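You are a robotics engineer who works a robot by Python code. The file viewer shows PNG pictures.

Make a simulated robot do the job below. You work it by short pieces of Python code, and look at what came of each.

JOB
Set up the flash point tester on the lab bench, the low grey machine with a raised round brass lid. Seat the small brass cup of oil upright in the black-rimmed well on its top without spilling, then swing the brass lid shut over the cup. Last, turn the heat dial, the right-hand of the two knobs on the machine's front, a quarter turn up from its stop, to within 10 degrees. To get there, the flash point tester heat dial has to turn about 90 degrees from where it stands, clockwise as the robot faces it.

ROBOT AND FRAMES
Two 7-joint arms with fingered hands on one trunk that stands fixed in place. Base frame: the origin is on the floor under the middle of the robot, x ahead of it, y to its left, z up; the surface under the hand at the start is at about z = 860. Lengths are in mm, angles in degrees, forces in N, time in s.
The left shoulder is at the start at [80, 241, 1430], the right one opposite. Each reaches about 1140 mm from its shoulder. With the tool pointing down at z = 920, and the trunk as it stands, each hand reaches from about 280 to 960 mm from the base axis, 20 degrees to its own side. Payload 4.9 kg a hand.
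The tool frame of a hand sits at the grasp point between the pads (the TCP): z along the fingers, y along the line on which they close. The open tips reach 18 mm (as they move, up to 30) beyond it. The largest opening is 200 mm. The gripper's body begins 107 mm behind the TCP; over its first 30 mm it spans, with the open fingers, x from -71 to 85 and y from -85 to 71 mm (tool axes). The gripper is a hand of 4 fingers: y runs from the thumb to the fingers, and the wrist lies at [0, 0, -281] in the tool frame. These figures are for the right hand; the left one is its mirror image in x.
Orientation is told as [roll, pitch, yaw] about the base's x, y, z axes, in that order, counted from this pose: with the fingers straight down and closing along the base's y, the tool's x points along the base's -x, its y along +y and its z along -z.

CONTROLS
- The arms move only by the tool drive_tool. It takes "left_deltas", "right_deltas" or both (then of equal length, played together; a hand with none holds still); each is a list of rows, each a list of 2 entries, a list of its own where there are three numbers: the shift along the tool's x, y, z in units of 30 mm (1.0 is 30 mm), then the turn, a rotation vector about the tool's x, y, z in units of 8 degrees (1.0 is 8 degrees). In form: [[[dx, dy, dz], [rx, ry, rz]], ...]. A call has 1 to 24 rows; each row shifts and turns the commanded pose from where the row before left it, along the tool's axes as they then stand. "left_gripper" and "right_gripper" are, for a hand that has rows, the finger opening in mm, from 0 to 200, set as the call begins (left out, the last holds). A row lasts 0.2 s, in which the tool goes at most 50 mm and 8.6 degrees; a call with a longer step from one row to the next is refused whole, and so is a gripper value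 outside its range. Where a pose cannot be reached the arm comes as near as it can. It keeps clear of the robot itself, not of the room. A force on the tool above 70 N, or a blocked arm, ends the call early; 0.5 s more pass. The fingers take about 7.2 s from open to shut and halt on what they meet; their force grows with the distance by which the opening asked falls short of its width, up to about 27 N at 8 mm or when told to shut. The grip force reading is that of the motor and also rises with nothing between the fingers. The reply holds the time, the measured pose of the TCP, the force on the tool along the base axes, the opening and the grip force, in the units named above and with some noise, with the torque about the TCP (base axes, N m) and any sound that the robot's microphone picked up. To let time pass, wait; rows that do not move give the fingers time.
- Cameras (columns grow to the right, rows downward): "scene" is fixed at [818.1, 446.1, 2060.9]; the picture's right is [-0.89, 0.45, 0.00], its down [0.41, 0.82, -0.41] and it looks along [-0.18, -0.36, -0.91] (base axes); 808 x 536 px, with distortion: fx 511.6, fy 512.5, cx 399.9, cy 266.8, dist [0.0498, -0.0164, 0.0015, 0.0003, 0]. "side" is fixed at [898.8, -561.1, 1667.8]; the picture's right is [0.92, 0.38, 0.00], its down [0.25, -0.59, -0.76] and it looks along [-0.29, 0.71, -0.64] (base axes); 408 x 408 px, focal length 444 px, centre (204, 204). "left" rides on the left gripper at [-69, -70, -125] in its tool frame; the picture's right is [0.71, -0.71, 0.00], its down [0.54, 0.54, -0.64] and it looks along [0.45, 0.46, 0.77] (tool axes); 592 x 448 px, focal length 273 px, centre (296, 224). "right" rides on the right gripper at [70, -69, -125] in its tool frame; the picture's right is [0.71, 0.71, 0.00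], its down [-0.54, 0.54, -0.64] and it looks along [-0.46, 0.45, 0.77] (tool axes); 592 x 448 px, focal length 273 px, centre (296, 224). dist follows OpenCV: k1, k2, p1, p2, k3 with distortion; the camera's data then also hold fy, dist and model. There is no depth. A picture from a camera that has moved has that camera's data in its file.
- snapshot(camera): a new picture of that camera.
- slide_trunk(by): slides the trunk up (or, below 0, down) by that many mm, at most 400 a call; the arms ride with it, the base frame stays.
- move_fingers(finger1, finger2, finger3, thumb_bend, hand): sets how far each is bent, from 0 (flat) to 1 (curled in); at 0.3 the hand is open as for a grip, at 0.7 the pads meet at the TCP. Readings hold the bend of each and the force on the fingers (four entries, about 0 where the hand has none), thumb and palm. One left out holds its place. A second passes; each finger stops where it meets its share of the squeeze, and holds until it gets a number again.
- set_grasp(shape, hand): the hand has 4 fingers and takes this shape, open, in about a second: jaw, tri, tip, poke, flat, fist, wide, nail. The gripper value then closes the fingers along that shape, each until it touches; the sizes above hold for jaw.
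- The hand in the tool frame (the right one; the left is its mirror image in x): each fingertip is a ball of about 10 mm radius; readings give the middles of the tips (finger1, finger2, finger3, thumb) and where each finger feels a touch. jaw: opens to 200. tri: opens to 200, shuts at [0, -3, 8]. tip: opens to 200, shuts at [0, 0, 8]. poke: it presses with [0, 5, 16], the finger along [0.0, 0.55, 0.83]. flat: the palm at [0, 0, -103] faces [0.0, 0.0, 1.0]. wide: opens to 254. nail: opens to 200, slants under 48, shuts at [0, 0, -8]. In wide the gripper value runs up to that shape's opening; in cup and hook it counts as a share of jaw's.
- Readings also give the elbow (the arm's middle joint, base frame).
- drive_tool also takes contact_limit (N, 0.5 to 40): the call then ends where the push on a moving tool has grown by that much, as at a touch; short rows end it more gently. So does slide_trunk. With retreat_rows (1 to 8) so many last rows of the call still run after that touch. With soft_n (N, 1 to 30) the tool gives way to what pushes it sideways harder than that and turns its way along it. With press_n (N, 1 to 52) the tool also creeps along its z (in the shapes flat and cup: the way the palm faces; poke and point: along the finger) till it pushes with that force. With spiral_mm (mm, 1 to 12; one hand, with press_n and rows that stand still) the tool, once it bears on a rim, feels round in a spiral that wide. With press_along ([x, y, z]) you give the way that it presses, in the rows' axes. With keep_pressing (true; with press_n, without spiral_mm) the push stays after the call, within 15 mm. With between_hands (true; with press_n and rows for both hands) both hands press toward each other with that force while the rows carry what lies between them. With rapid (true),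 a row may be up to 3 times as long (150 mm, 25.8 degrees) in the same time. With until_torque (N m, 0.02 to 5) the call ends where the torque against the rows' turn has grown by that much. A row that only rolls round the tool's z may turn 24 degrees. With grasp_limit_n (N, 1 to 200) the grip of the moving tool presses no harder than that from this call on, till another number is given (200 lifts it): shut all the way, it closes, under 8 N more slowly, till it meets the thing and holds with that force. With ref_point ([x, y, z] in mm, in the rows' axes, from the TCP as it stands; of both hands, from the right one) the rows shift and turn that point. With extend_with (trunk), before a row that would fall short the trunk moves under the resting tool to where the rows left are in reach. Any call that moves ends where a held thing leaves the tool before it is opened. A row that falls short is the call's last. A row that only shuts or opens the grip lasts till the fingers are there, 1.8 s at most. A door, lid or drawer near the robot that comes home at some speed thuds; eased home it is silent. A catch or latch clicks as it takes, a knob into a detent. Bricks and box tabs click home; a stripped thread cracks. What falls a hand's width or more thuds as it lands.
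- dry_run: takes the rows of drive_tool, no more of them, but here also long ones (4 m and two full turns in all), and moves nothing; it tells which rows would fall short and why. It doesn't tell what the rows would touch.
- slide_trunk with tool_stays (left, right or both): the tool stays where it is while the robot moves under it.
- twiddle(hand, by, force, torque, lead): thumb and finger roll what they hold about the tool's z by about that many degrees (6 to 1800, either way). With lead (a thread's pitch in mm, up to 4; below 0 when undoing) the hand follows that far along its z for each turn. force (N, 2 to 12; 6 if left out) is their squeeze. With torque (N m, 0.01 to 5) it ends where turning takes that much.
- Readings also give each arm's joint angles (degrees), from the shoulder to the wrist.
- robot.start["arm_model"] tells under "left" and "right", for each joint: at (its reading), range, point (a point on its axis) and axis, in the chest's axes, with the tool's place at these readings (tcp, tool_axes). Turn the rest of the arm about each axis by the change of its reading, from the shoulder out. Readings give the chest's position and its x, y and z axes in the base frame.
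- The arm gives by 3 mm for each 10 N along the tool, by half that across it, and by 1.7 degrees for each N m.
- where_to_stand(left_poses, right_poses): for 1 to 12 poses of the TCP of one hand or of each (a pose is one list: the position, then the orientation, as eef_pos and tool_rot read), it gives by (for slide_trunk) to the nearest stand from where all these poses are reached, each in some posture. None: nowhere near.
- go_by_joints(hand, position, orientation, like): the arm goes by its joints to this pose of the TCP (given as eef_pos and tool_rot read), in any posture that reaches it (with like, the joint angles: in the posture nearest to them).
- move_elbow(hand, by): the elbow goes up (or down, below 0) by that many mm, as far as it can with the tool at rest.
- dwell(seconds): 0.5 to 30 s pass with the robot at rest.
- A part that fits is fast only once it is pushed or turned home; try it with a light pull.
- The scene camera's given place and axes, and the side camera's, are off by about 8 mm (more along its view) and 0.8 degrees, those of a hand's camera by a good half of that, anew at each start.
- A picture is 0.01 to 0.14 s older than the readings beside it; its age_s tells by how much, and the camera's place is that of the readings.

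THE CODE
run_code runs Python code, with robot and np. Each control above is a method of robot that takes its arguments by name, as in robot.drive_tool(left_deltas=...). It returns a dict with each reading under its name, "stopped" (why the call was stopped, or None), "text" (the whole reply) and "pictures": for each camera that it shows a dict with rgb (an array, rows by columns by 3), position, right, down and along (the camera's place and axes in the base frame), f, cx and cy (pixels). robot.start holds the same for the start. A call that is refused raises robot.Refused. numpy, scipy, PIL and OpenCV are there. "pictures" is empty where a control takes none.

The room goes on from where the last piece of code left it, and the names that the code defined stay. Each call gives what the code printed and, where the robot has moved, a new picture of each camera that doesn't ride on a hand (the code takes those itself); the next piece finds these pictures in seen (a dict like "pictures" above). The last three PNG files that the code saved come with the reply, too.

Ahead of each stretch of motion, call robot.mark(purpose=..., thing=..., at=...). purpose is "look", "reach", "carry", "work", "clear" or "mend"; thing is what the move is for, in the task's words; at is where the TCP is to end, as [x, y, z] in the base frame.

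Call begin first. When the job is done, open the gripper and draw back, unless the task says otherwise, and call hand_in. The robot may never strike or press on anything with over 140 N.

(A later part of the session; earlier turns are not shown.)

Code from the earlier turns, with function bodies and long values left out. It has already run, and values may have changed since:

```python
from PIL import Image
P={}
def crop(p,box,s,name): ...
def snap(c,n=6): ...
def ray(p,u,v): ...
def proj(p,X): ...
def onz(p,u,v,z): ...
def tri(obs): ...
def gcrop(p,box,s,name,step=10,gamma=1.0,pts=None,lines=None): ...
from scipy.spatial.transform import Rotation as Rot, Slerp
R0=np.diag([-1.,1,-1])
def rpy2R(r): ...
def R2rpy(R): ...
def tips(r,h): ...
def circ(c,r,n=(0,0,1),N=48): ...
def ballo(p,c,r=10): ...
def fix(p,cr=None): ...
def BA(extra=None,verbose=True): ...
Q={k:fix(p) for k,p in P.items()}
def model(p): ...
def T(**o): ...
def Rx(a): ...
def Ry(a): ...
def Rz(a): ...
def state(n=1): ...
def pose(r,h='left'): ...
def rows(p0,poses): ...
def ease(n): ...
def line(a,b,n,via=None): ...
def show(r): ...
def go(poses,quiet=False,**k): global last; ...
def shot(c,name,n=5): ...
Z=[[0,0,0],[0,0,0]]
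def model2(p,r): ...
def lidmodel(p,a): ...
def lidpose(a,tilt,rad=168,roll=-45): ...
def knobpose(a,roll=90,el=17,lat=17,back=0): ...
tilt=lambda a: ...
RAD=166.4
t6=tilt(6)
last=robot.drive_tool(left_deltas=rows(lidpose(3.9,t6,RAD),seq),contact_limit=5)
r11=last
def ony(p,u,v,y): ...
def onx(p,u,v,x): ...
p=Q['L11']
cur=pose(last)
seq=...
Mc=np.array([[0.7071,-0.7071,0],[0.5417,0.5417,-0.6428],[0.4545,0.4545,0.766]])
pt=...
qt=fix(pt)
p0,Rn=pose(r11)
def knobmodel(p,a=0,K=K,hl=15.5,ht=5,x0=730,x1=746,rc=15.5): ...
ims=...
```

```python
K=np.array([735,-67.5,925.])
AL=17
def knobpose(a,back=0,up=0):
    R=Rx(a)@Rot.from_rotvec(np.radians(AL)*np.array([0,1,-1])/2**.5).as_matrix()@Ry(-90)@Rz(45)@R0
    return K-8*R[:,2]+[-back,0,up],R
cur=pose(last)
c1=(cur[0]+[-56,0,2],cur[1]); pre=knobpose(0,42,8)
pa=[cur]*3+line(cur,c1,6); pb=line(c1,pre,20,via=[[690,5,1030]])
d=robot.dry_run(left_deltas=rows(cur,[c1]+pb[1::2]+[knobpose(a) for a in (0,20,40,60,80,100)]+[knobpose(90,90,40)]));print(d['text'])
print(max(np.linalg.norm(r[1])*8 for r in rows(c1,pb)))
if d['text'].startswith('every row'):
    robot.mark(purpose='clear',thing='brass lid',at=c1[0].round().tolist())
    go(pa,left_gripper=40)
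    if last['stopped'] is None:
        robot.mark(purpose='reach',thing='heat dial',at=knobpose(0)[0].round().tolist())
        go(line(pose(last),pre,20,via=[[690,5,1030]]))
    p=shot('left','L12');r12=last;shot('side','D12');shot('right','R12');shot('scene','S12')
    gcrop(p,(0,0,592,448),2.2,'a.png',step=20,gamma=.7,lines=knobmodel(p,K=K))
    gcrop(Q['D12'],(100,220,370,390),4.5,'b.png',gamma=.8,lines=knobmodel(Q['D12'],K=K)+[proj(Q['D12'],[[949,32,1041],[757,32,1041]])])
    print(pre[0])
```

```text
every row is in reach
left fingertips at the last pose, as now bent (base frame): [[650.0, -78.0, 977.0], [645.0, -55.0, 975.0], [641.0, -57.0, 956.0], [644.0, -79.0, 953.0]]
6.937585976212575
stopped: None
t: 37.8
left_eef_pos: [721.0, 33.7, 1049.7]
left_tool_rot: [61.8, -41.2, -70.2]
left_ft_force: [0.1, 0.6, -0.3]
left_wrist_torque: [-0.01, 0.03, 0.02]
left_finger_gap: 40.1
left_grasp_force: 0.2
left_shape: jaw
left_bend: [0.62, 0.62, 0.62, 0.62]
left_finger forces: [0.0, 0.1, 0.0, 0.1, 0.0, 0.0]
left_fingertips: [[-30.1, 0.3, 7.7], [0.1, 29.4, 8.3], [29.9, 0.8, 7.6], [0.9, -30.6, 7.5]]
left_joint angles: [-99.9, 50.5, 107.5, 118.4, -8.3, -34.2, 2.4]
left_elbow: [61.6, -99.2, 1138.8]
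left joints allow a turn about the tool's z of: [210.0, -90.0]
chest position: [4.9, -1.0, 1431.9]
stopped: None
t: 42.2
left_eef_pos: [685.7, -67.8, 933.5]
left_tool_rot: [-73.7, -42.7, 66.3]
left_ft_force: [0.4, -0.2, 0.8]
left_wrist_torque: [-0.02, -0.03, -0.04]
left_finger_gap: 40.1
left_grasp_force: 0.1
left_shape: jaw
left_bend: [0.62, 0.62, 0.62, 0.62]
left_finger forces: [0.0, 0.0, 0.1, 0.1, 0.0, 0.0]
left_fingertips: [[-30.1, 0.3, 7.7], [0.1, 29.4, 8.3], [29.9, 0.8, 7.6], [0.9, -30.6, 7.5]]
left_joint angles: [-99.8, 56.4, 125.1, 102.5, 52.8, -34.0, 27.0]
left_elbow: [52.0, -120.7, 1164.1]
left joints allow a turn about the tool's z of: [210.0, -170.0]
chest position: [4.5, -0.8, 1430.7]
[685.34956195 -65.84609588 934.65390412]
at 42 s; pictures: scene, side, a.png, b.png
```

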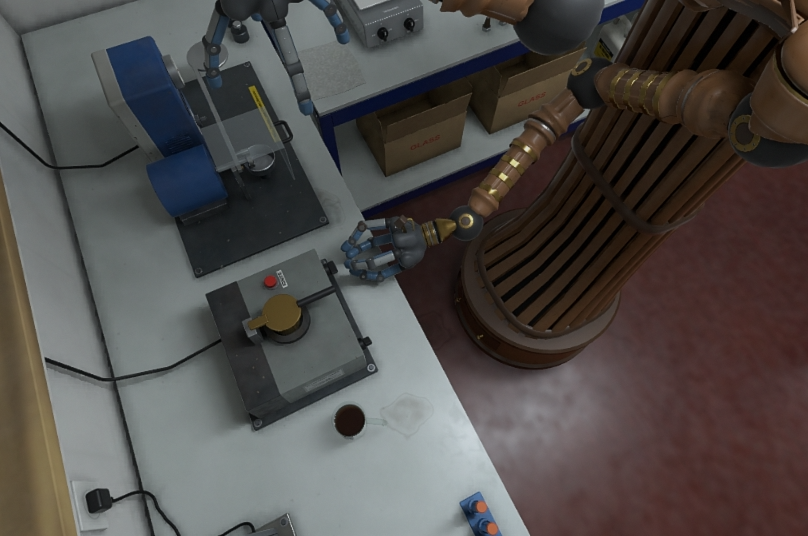

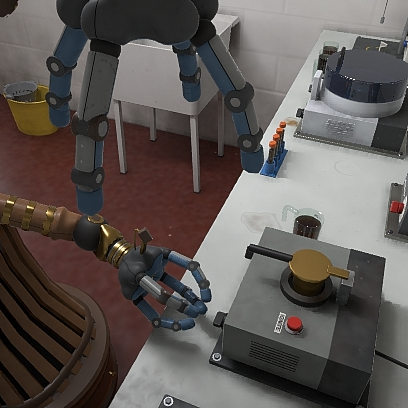

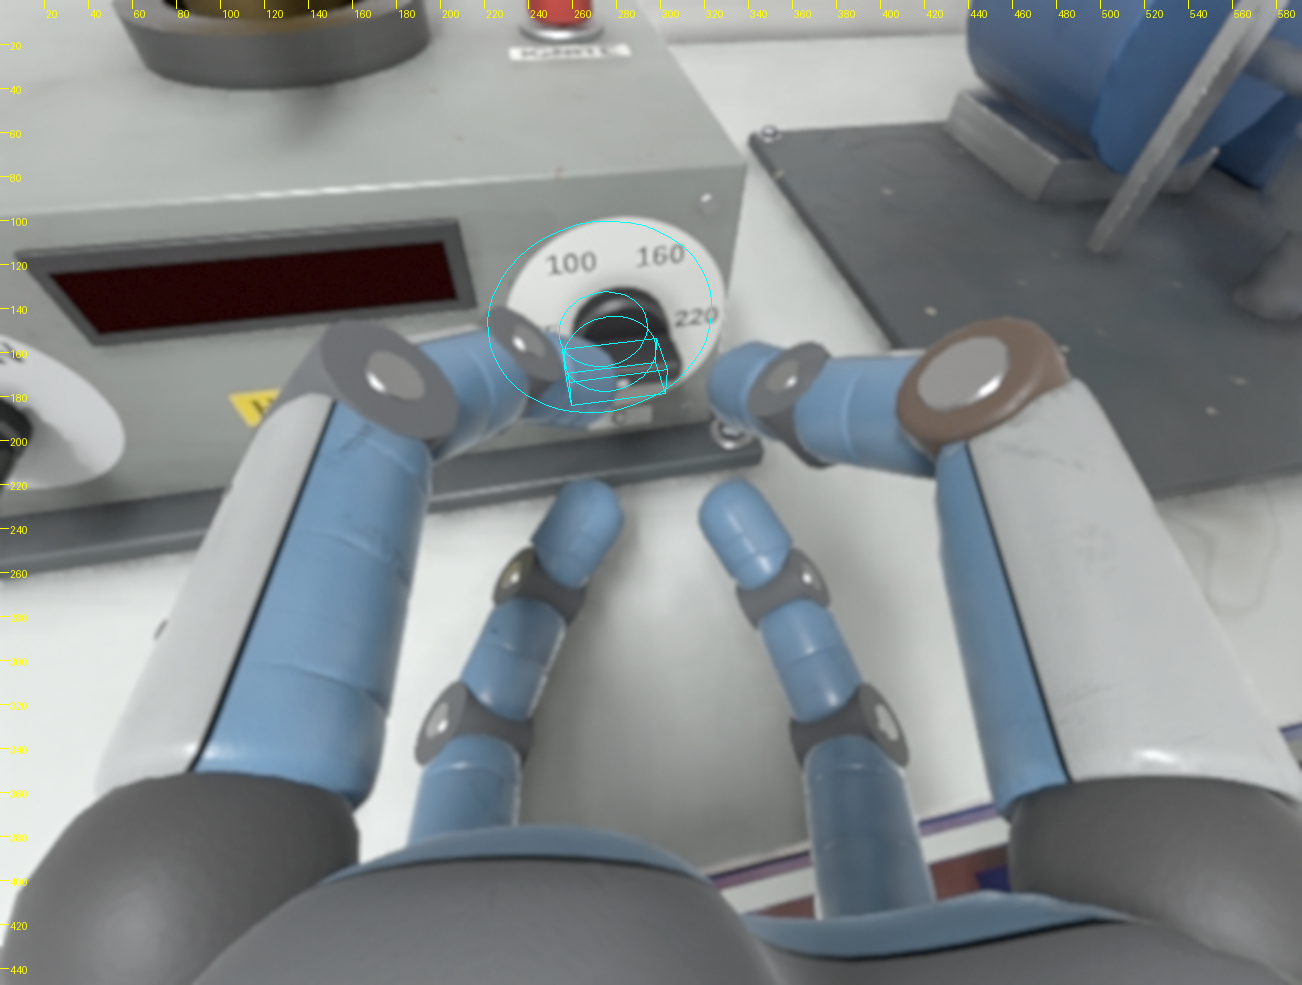

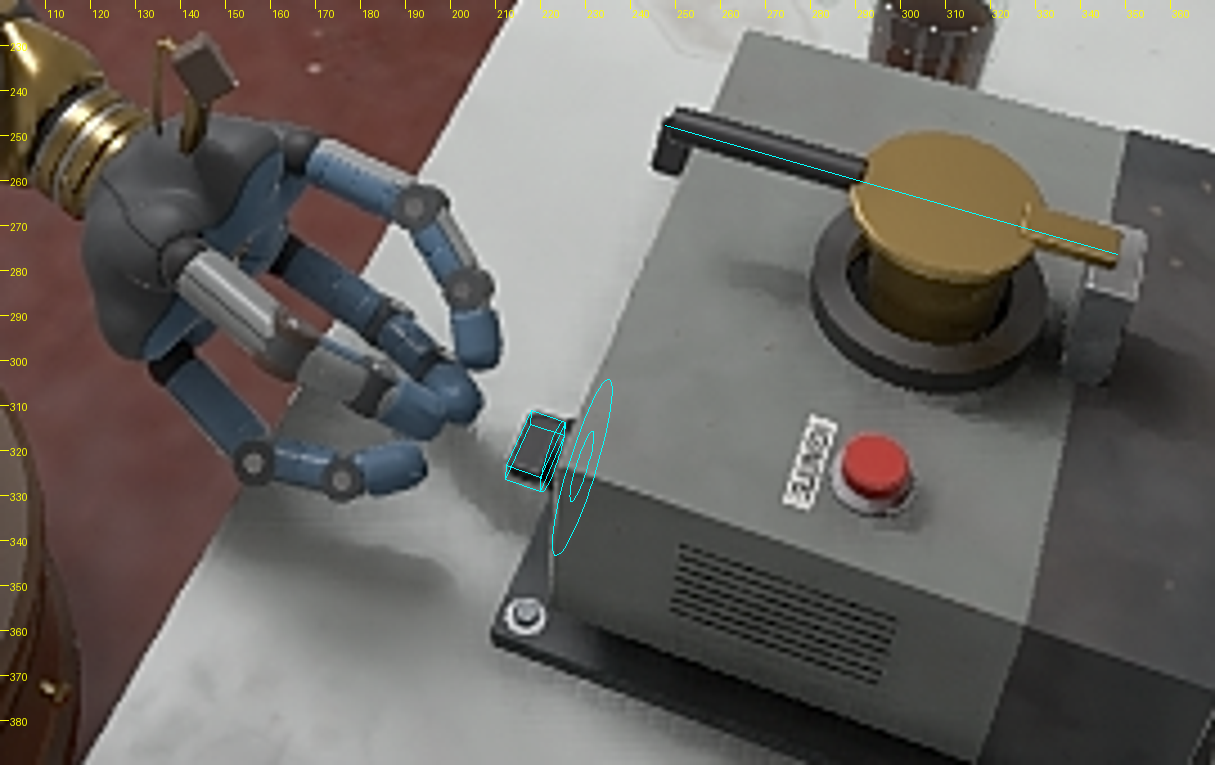

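```python
def toolcam(p,T):
    q=dict(p);pos,R=T
    c=np.array([-69.5,-69.5,-125.])-2.6*Mc[0]-0.83*Mc[1]+1.88*Mc[2]
    q['position']=pos+R@c;q['right'],q['down'],q['along']=[R@m for m in Mc];return q
cur=pose(last)
print('pose by camera reading',P['L12']['position']-cur[1]@[-69.3,-69.6,-125],cur[0],pre[0])
print(Rot.from_matrix(cur[1]@pre[1].T).as_rotvec(degrees=True))
est=((cur[0]+pre[0]+P['L12']['position']-cur[1]@[-69.3,-69.6,-125])/3,cur[1]);print(est[0])
q=toolcam(P['L12'],est)
tp=est[0]+np.array([[-30,0,8],[0,30,8],[30,0,8],[0,-30,8]])@est[1].T
K2=np.array([735,-69.5,926])
gcrop(q,(200,80,380,260),6.5,'a.png',gamma=.55,lines=knobmodel(q,K=K2)+[ballo(q,t) for t in tp])
gcrop(q,(230,110,340,210),10,'b.png',gamma=.45)
ims=[]
for nm,box in [('S12',(305,230,375,300)),('D12',(170,275,240,345)),('R12',(300,70,370,140))]:
    ims.append(gcrop(Q[nm],box,6.3,None,gamma=0.6,lines=knobmodel(Q[nm],K=K2)+[ballo(Q[nm],t) for t in tp]))
Image.fromarray(np.hstack(ims)).save('c.png')
```

```text
pose by camera reading [684.97178521 -66.93890046 934.02618302] [685.7 -67.8 933.5] [685.34956195 -65.84609588 934.65390412]
[ 0.13996736 -0.05891321 -0.31612311]
[685.34044906 -66.86166545 934.06002905]
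at 42 s; pictures: a.png, b.png, c.png
```

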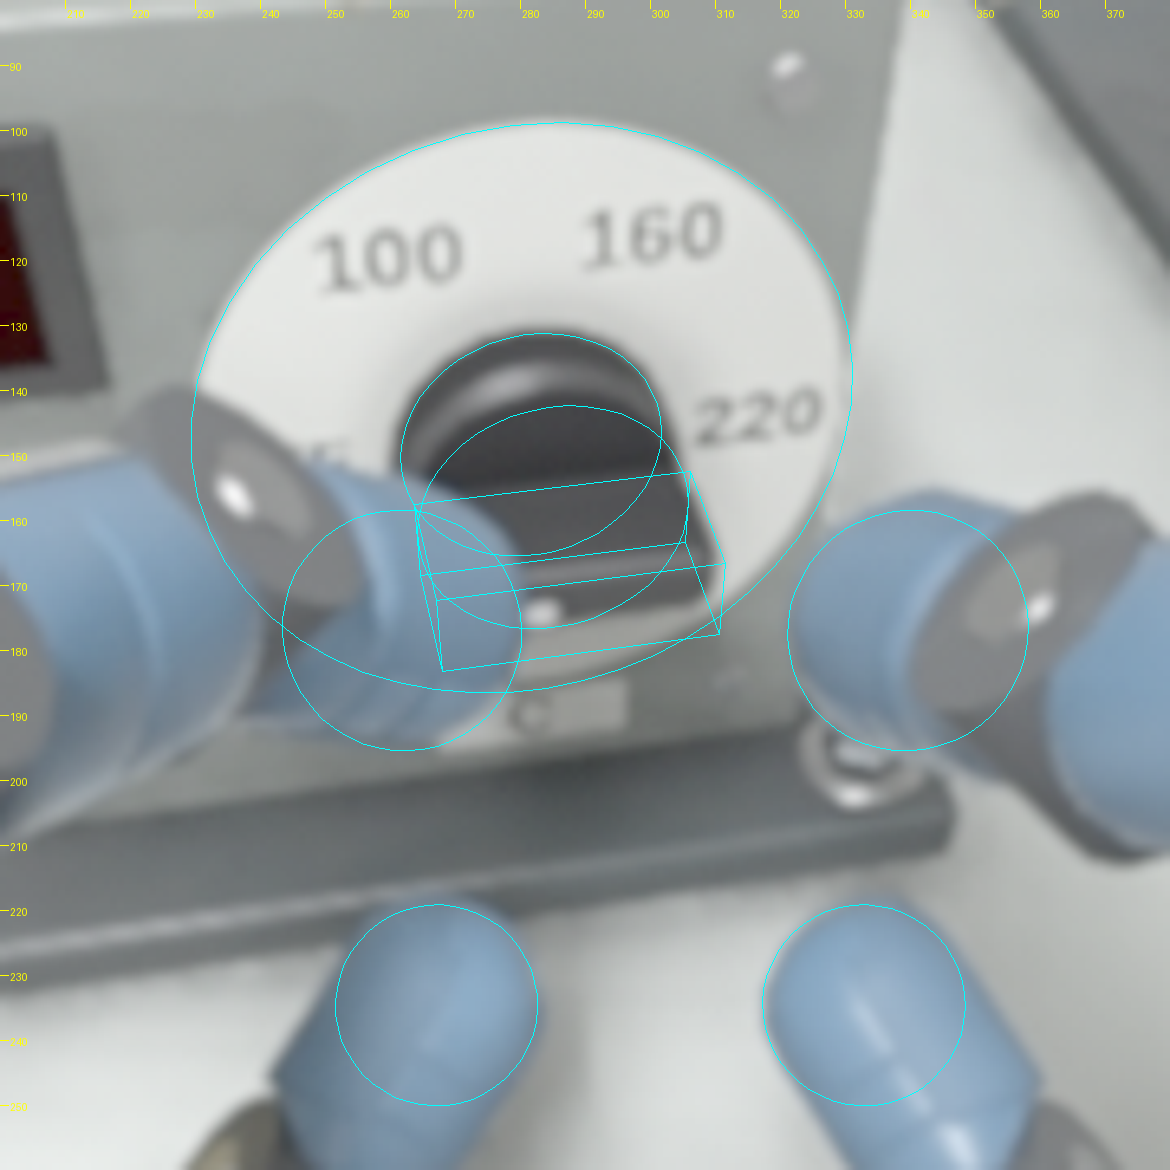

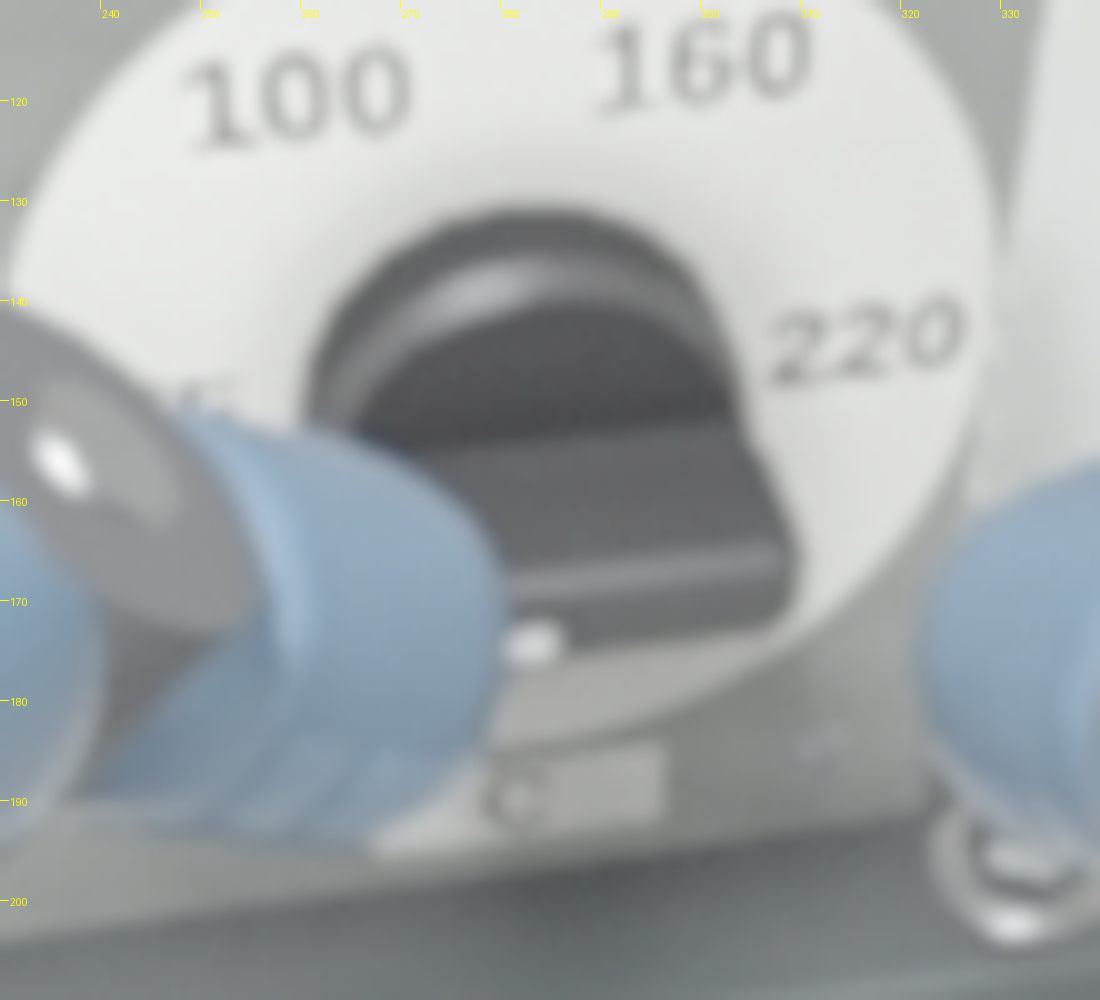

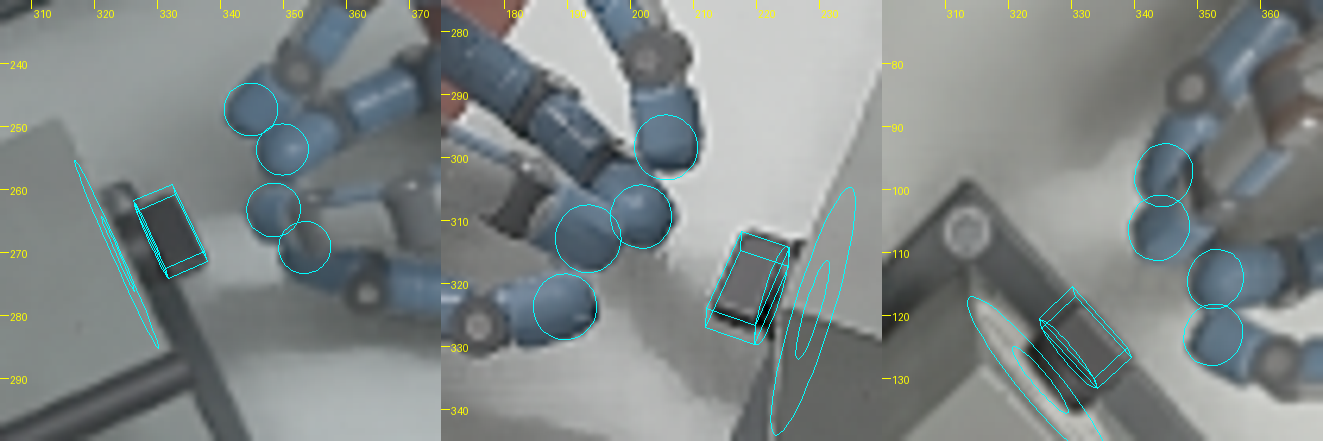

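```python
K=np.array([736.5,-68.7,926.])
g=knobpose(0)
robot.mark(purpose='reach',thing='heat dial',at=g[0].round().tolist())
last=robot.drive_tool(left_deltas=rows(est,line(est,g,9,via=[g[0]+[-28,0,0]])),contact_limit=8);show(last)
p=shot('left','L13');r13=last;shot('side','D13');shot('right','R13');shot('scene','S13')
def view(n,T,a):
    q=toolcam(P['L%d'%n],T)
    gcrop(q,(200,100,400,280),6,'a.png',gamma=.55,lines=knobmodel(q,a,K=K,hl=15,ht=4,x0=731.5,x1=748,rc=16))
    ims=[]
    for nm,box in [('S%d'%n,(305,230,375,300)),('D%d'%n,(175,280,245,350)),('R%d'%n,(300,85,370,155))]:
        ims.append(gcrop(Q[nm],box,6.3,None,gamma=0.6))
    Image.fromarray(np.hstack(ims)).save('b.png')
view(13,g,0);print(g[0])
```

```text
stopped: None
t: 44.7
left_eef_pos: [726.9, -67.9, 927.1]
left_tool_rot: [-73.6, -42.1, 66.7]
left_ft_force: [0.4, -0.7, -0.1]
left_wrist_torque: [0.01, 0.01, 0.0]
left_finger_gap: 40.1
left_grasp_force: 0.1
left_shape: jaw
left_bend: [0.62, 0.62, 0.62, 0.62]
left_finger forces: [0.0, 0.0, 0.0, 0.0, 0.0, 0.0]
left_fingertips: [[-30.1, 0.3, 7.7], [0.1, 29.4, 8.3], [29.9, 0.8, 7.6], [0.9, -30.6, 7.5]]
left_joint angles: [-93.7, 55.1, 121.1, 96.9, 51.6, -32.9, 26.9]
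left_elbow: [90.9, -115.0, 1158.6]
left joints allow a turn about the tool's z of: [240.0, -180.0]
chest position: [4.8, -0.7, 1430.7]
[728.84956195 -67.04609588 927.65390412]
at 45 s; pictures: scene, side, a.png, b.png
```

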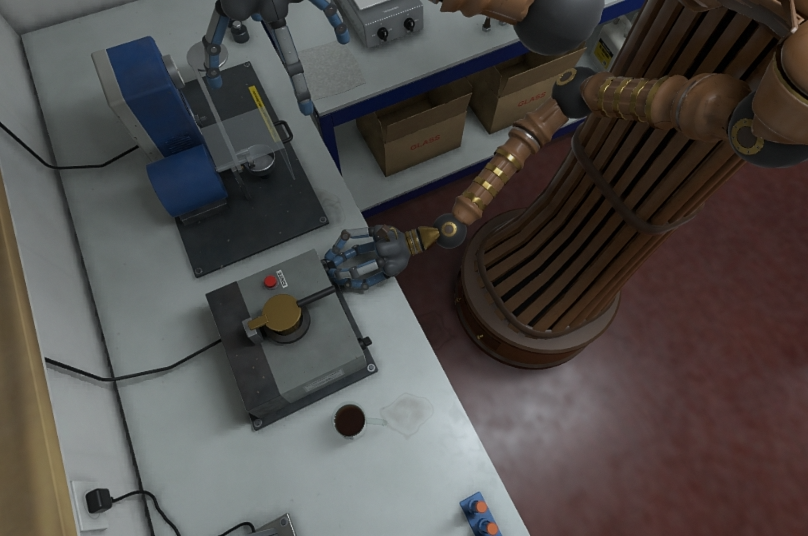

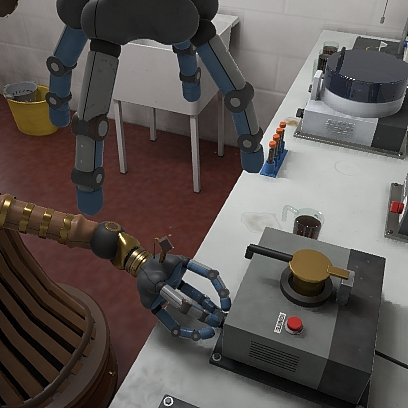

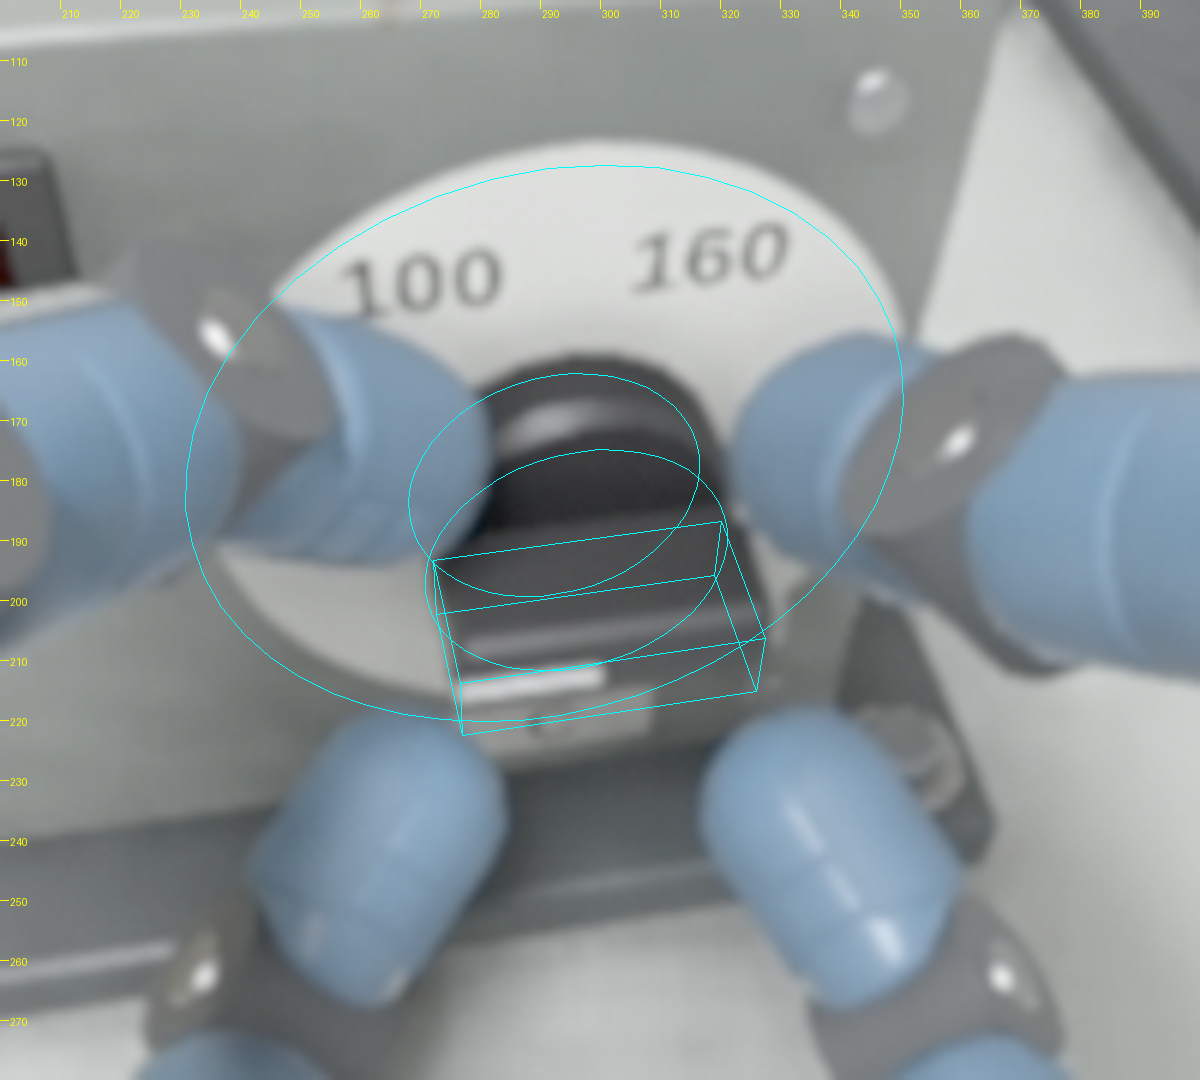

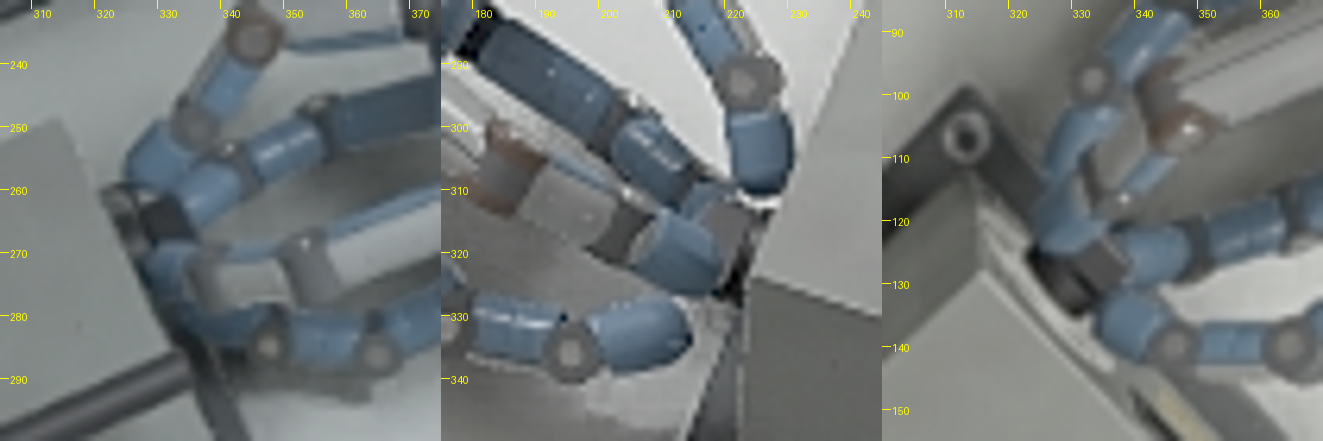

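```python
rw=rows((g[0]-[1.3,0,0.7],g[1]),[g])+[Z]*6
last=robot.drive_tool(left_deltas=rw,left_gripper=0,grasp_limit_n=10);show(last)
p=shot('left','L14');r14=last;shot('side','D14');shot('right','R14');shot('scene','S14')
view(14,g,0);print(tips(last,'left').round(1))
print(robot.dry_run(left_deltas=rows(g,[knobpose(a) for a in np.linspace(0,102,18)[1:]]))['text'])
```

```text
stopped: None
t: 46.5
left_eef_pos: [728.8, -66.2, 927.9]
left_tool_rot: [-73.9, -42.1, 67.0]
left_ft_force: [-0.4, 3.5, 0.5]
left_mean force: [0.07, 1.36, 0.66]
left_wrist_torque: [-0.02, -0.05, 0.15]
left_finger_gap: 19.4
left_grasp_force: 10.2
left_shape: jaw
left_bend: [0.66, 0.68, 0.68, 0.66]
left_finger forces: [9.0, 9.6, 6.0, 0.0, 7.6, 0.0]
left_fingertips: [[-22.2, 0.0, 7.3], [2.5, 14.3, 9.2], [15.5, 0.7, 6.9], [-0.1, -20.0, 7.0]]
left_touch: [[-19.5, 0.1, 15.9], [-2.6, 13.1, 18.7], [10.3, -3.9, 5.6], [4.7, -13.1, 9.3]]
left_joint angles: [-93.5, 55.2, 121.0, 96.9, 51.7, -32.7, 26.9]
left_elbow: [93.2, -117.0, 1158.0]
left joints allow a turn about the tool's z of: [240.0, -180.0]
chest position: [5.3, -0.3, 1430.6]
[[742.2 -52.5 941.3]
 [736.8 -59.8 914.1]
 [730.9 -77.7 915.6]
 [735.6 -81.6 940.8]]
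every row is in reach
left fingertips at the last pose, as now bent (base frame): [[742.0, -87.0, 938.0], [737.0, -59.0, 938.0], [732.0, -57.0, 920.0], [736.0, -80.0, 911.0]]
at 46 s; pictures: scene, side, a.png, b.png
```

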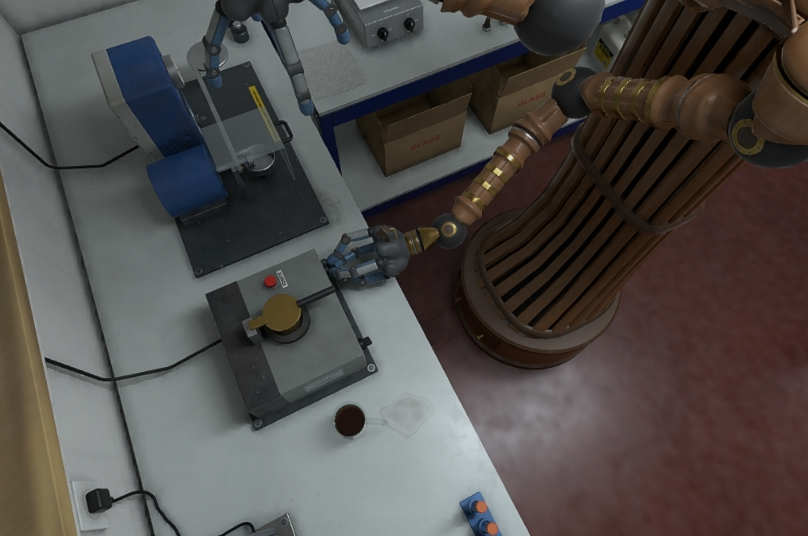

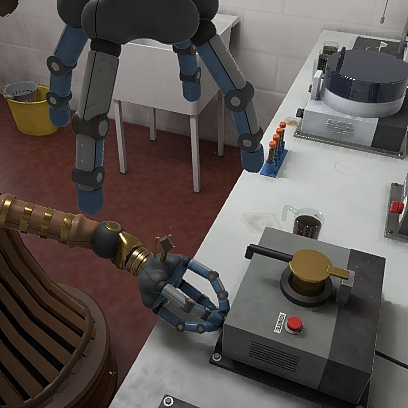

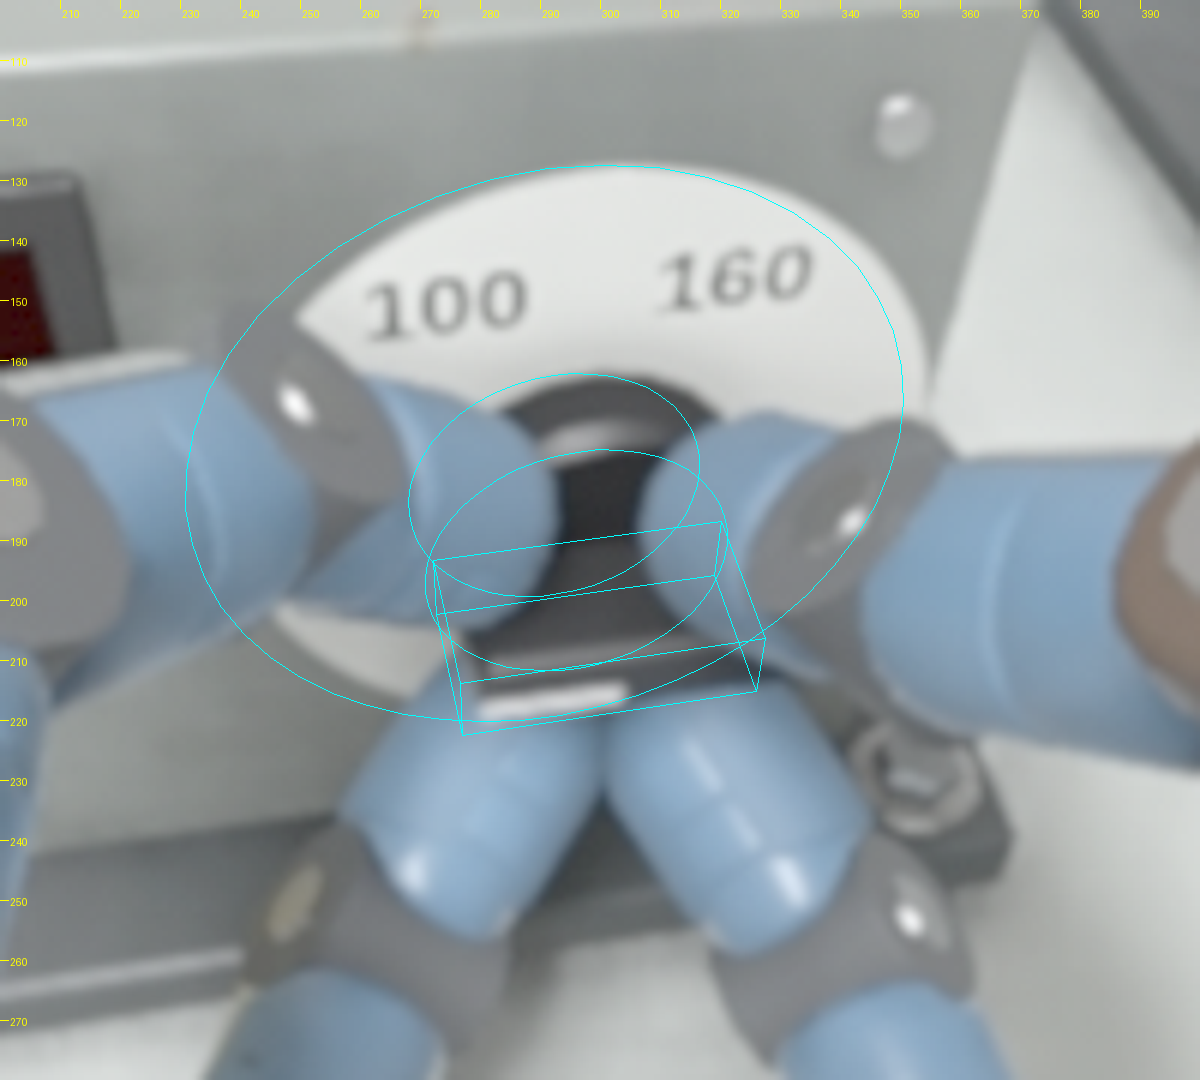

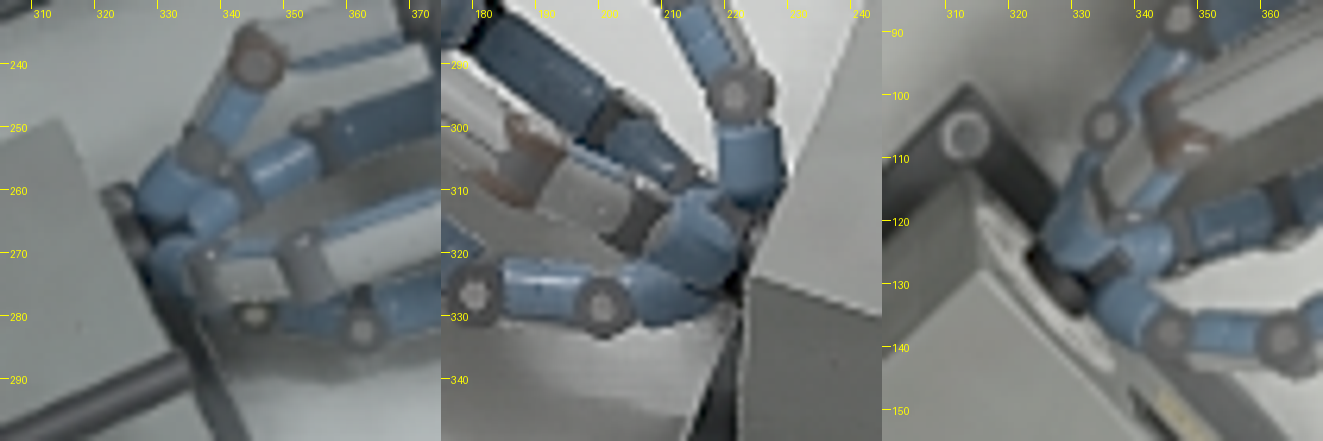

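```python
Ka=np.array([736.5,-69.8,926.8])
def turned(a): return Ka+Rx(a)@(g[0]-Ka),Rx(a)@g[1]
robot.mark(purpose='work',thing='heat dial',at=turned(90)[0].round().tolist())
last=robot.drive_tool(left_deltas=rows(g,[turned(90*s) for s in ease(20)]));show(last)
p=shot('left','L15');r15=last;shot('side','D15');shot('right','R15');shot('scene','S15')
K=Ka
view(15,turned(90),90);print(tips(last,'left').round(1))
print(Rot.from_matrix(pose(last)[1]@pose(r14)[1].T).as_rotvec(degrees=True))
gcrop(p,(0,0,592,448),2,'c.png',step=20,gamma=.7)
```

```text
stopped: None
t: 50.7
left_eef_pos: [728.8, -70.0, 932.4]
left_tool_rot: [74.5, -43.3, -66.9]
left_ft_force: [-1.3, 3.7, 6.5]
left_wrist_torque: [0.0, -0.26, -0.04]
left_finger_gap: 19.5
left_grasp_force: 10.0
left_shape: jaw
left_bend: [0.66, 0.68, 0.68, 0.66]
left_finger forces: [12.0, 12.7, 8.8, 0.0, 7.6, 0.0]
left_fingertips: [[-22.2, 0.0, 7.3], [0.7, 14.6, 10.0], [15.5, 0.7, 6.9], [-0.1, -20.0, 7.0]]
left_touch: [[-19.3, -1.6, 15.8], [-2.8, 12.9, 17.5], [10.5, -4.1, 6.2], [5.1, -14.7, 8.9]]
left_joint angles: [-98.1, 50.9, 109.1, 85.4, 11.3, 13.1, -14.3]
left_elbow: [70.4, -100.6, 1139.8]
left joints allow a turn about the tool's z of: [220.0, -230.0]
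chest position: [5.2, 0.4, 1431.0]
heard: click
[[742.1 -83.3 946.2]
 [738.  -57.  940.2]
 [731.  -57.7 920.9]
 [735.8 -82.9 917.1]]
[90.00777565 -0.2843687   0.63159499]
at 51 s; pictures: scene, side, a.png, b.png, c.png
```

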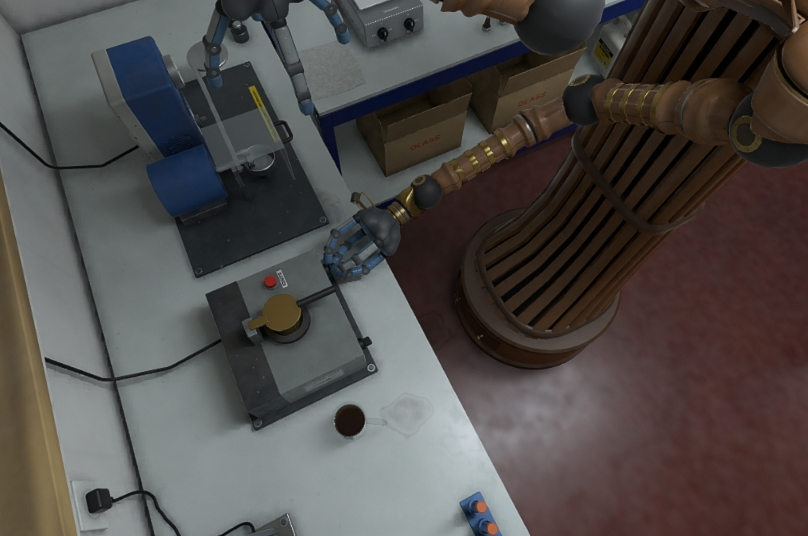

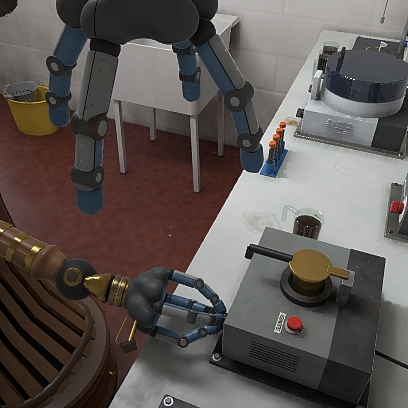

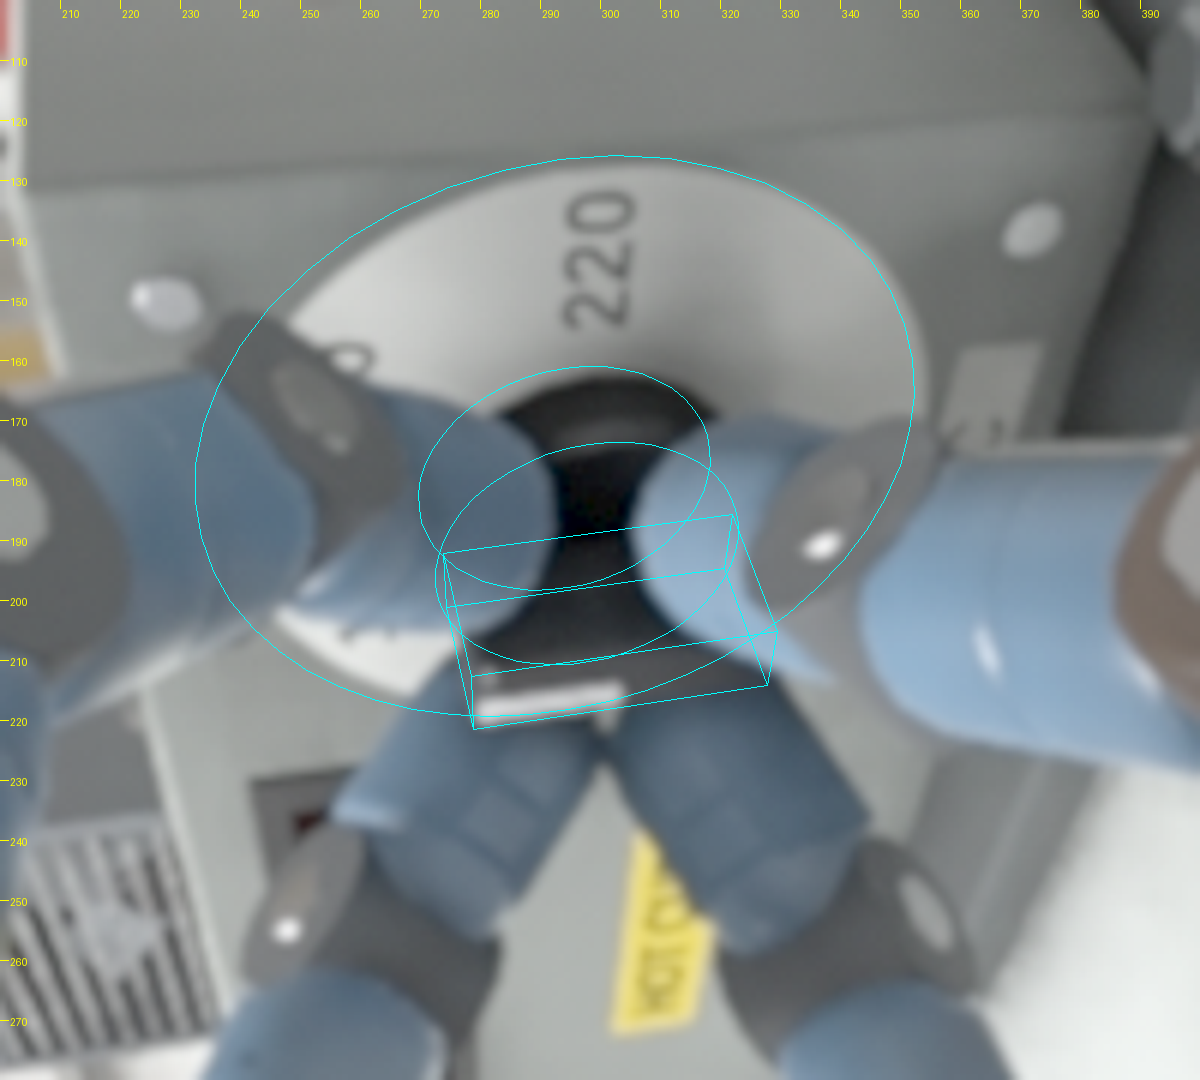

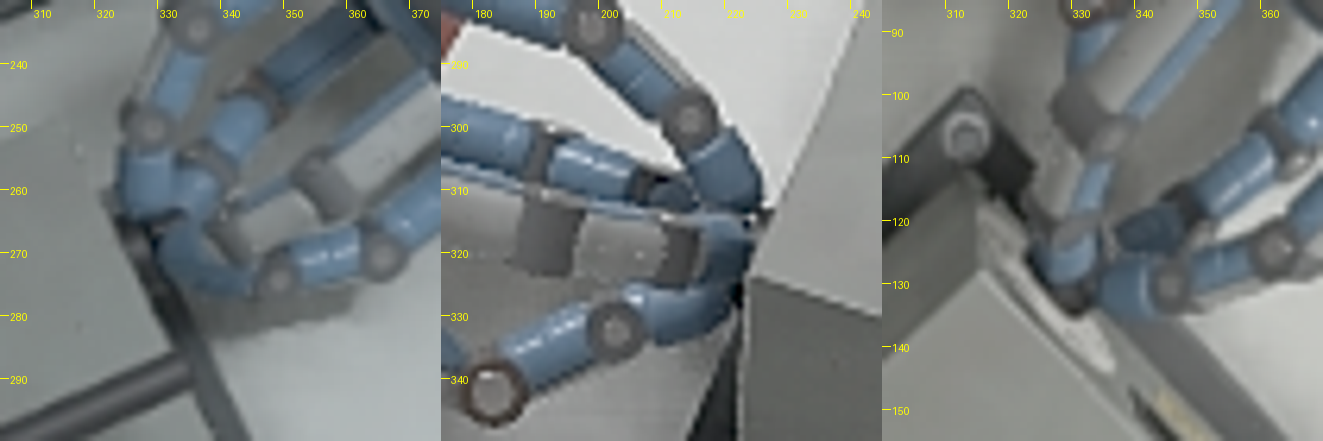

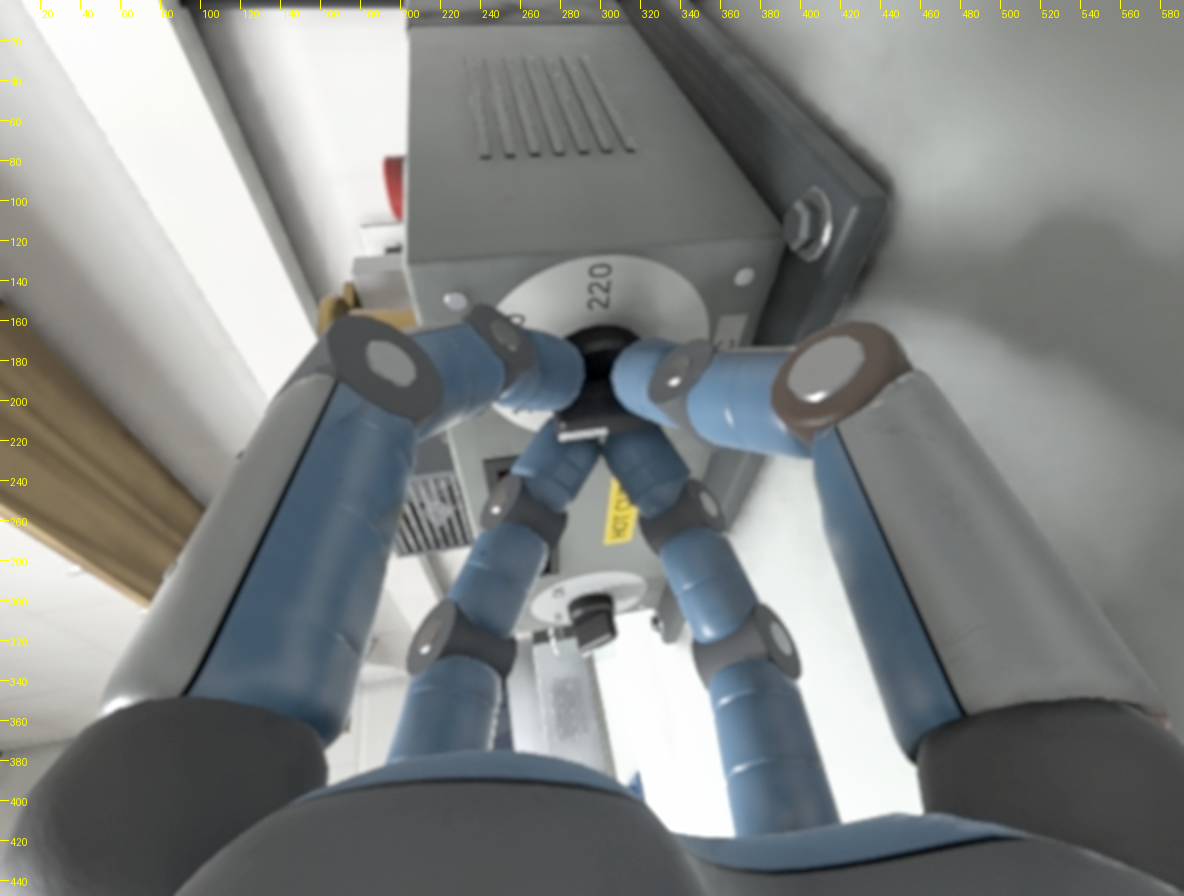

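```python
T90=turned(90)
endp=(T90[0]+[-85,0,70],T90[1])
print(robot.dry_run(left_deltas=rows(T90,line(T90,endp,10,via=[T90[0]+[-55,0,0]])))['text'])
robot.mark(purpose='clear',thing='heat dial',at=endp[0].round().tolist())
last=robot.drive_tool(left_deltas=[Z],left_gripper=42);show(last)
p=shot('left','L16');r16=last;shot('side','D16');shot('right','R16');shot('scene','S16')
view(16,T90,90)
```

```text
every row is in reach
left fingertips at the last pose, as now bent (base frame): [[658.0, -85.0, 1013.0], [653.0, -58.0, 1008.0], [647.0, -59.0, 989.0], [651.0, -83.0, 985.0]]
stopped: None
t: 52.8
left_eef_pos: [729.0, -70.5, 932.8]
left_tool_rot: [74.8, -43.3, -67.2]
left_ft_force: [0.1, -0.1, -0.8]
left_mean force: [-0.46, 1.18, 0.3]
left_wrist_torque: [0.0, 0.0, -0.01]
left_finger_gap: 44.0
left_grasp_force: 0.1
left_shape: jaw
left_bend: [0.61, 0.62, 0.61, 0.61]
left_finger forces: [0.1, 0.0, 0.1, 0.0, 0.0, 0.1]
left_fingertips: [[-32.5, 0.3, 7.9], [0.0, 31.4, 7.7], [32.1, -0.1, 7.7], [-0.2, -31.1, 8.1]]
left_joint angles: [-98.3, 50.7, 108.9, 85.5, 11.4, 13.2, -14.2]
left_elbow: [70.9, -99.2, 1139.4]
left joints allow a turn about the tool's z of: [220.0, -230.0]
chest position: [4.3, -1.6, 1431.5]
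at 53 s; pictures: scene, side, a.png, b.png
```

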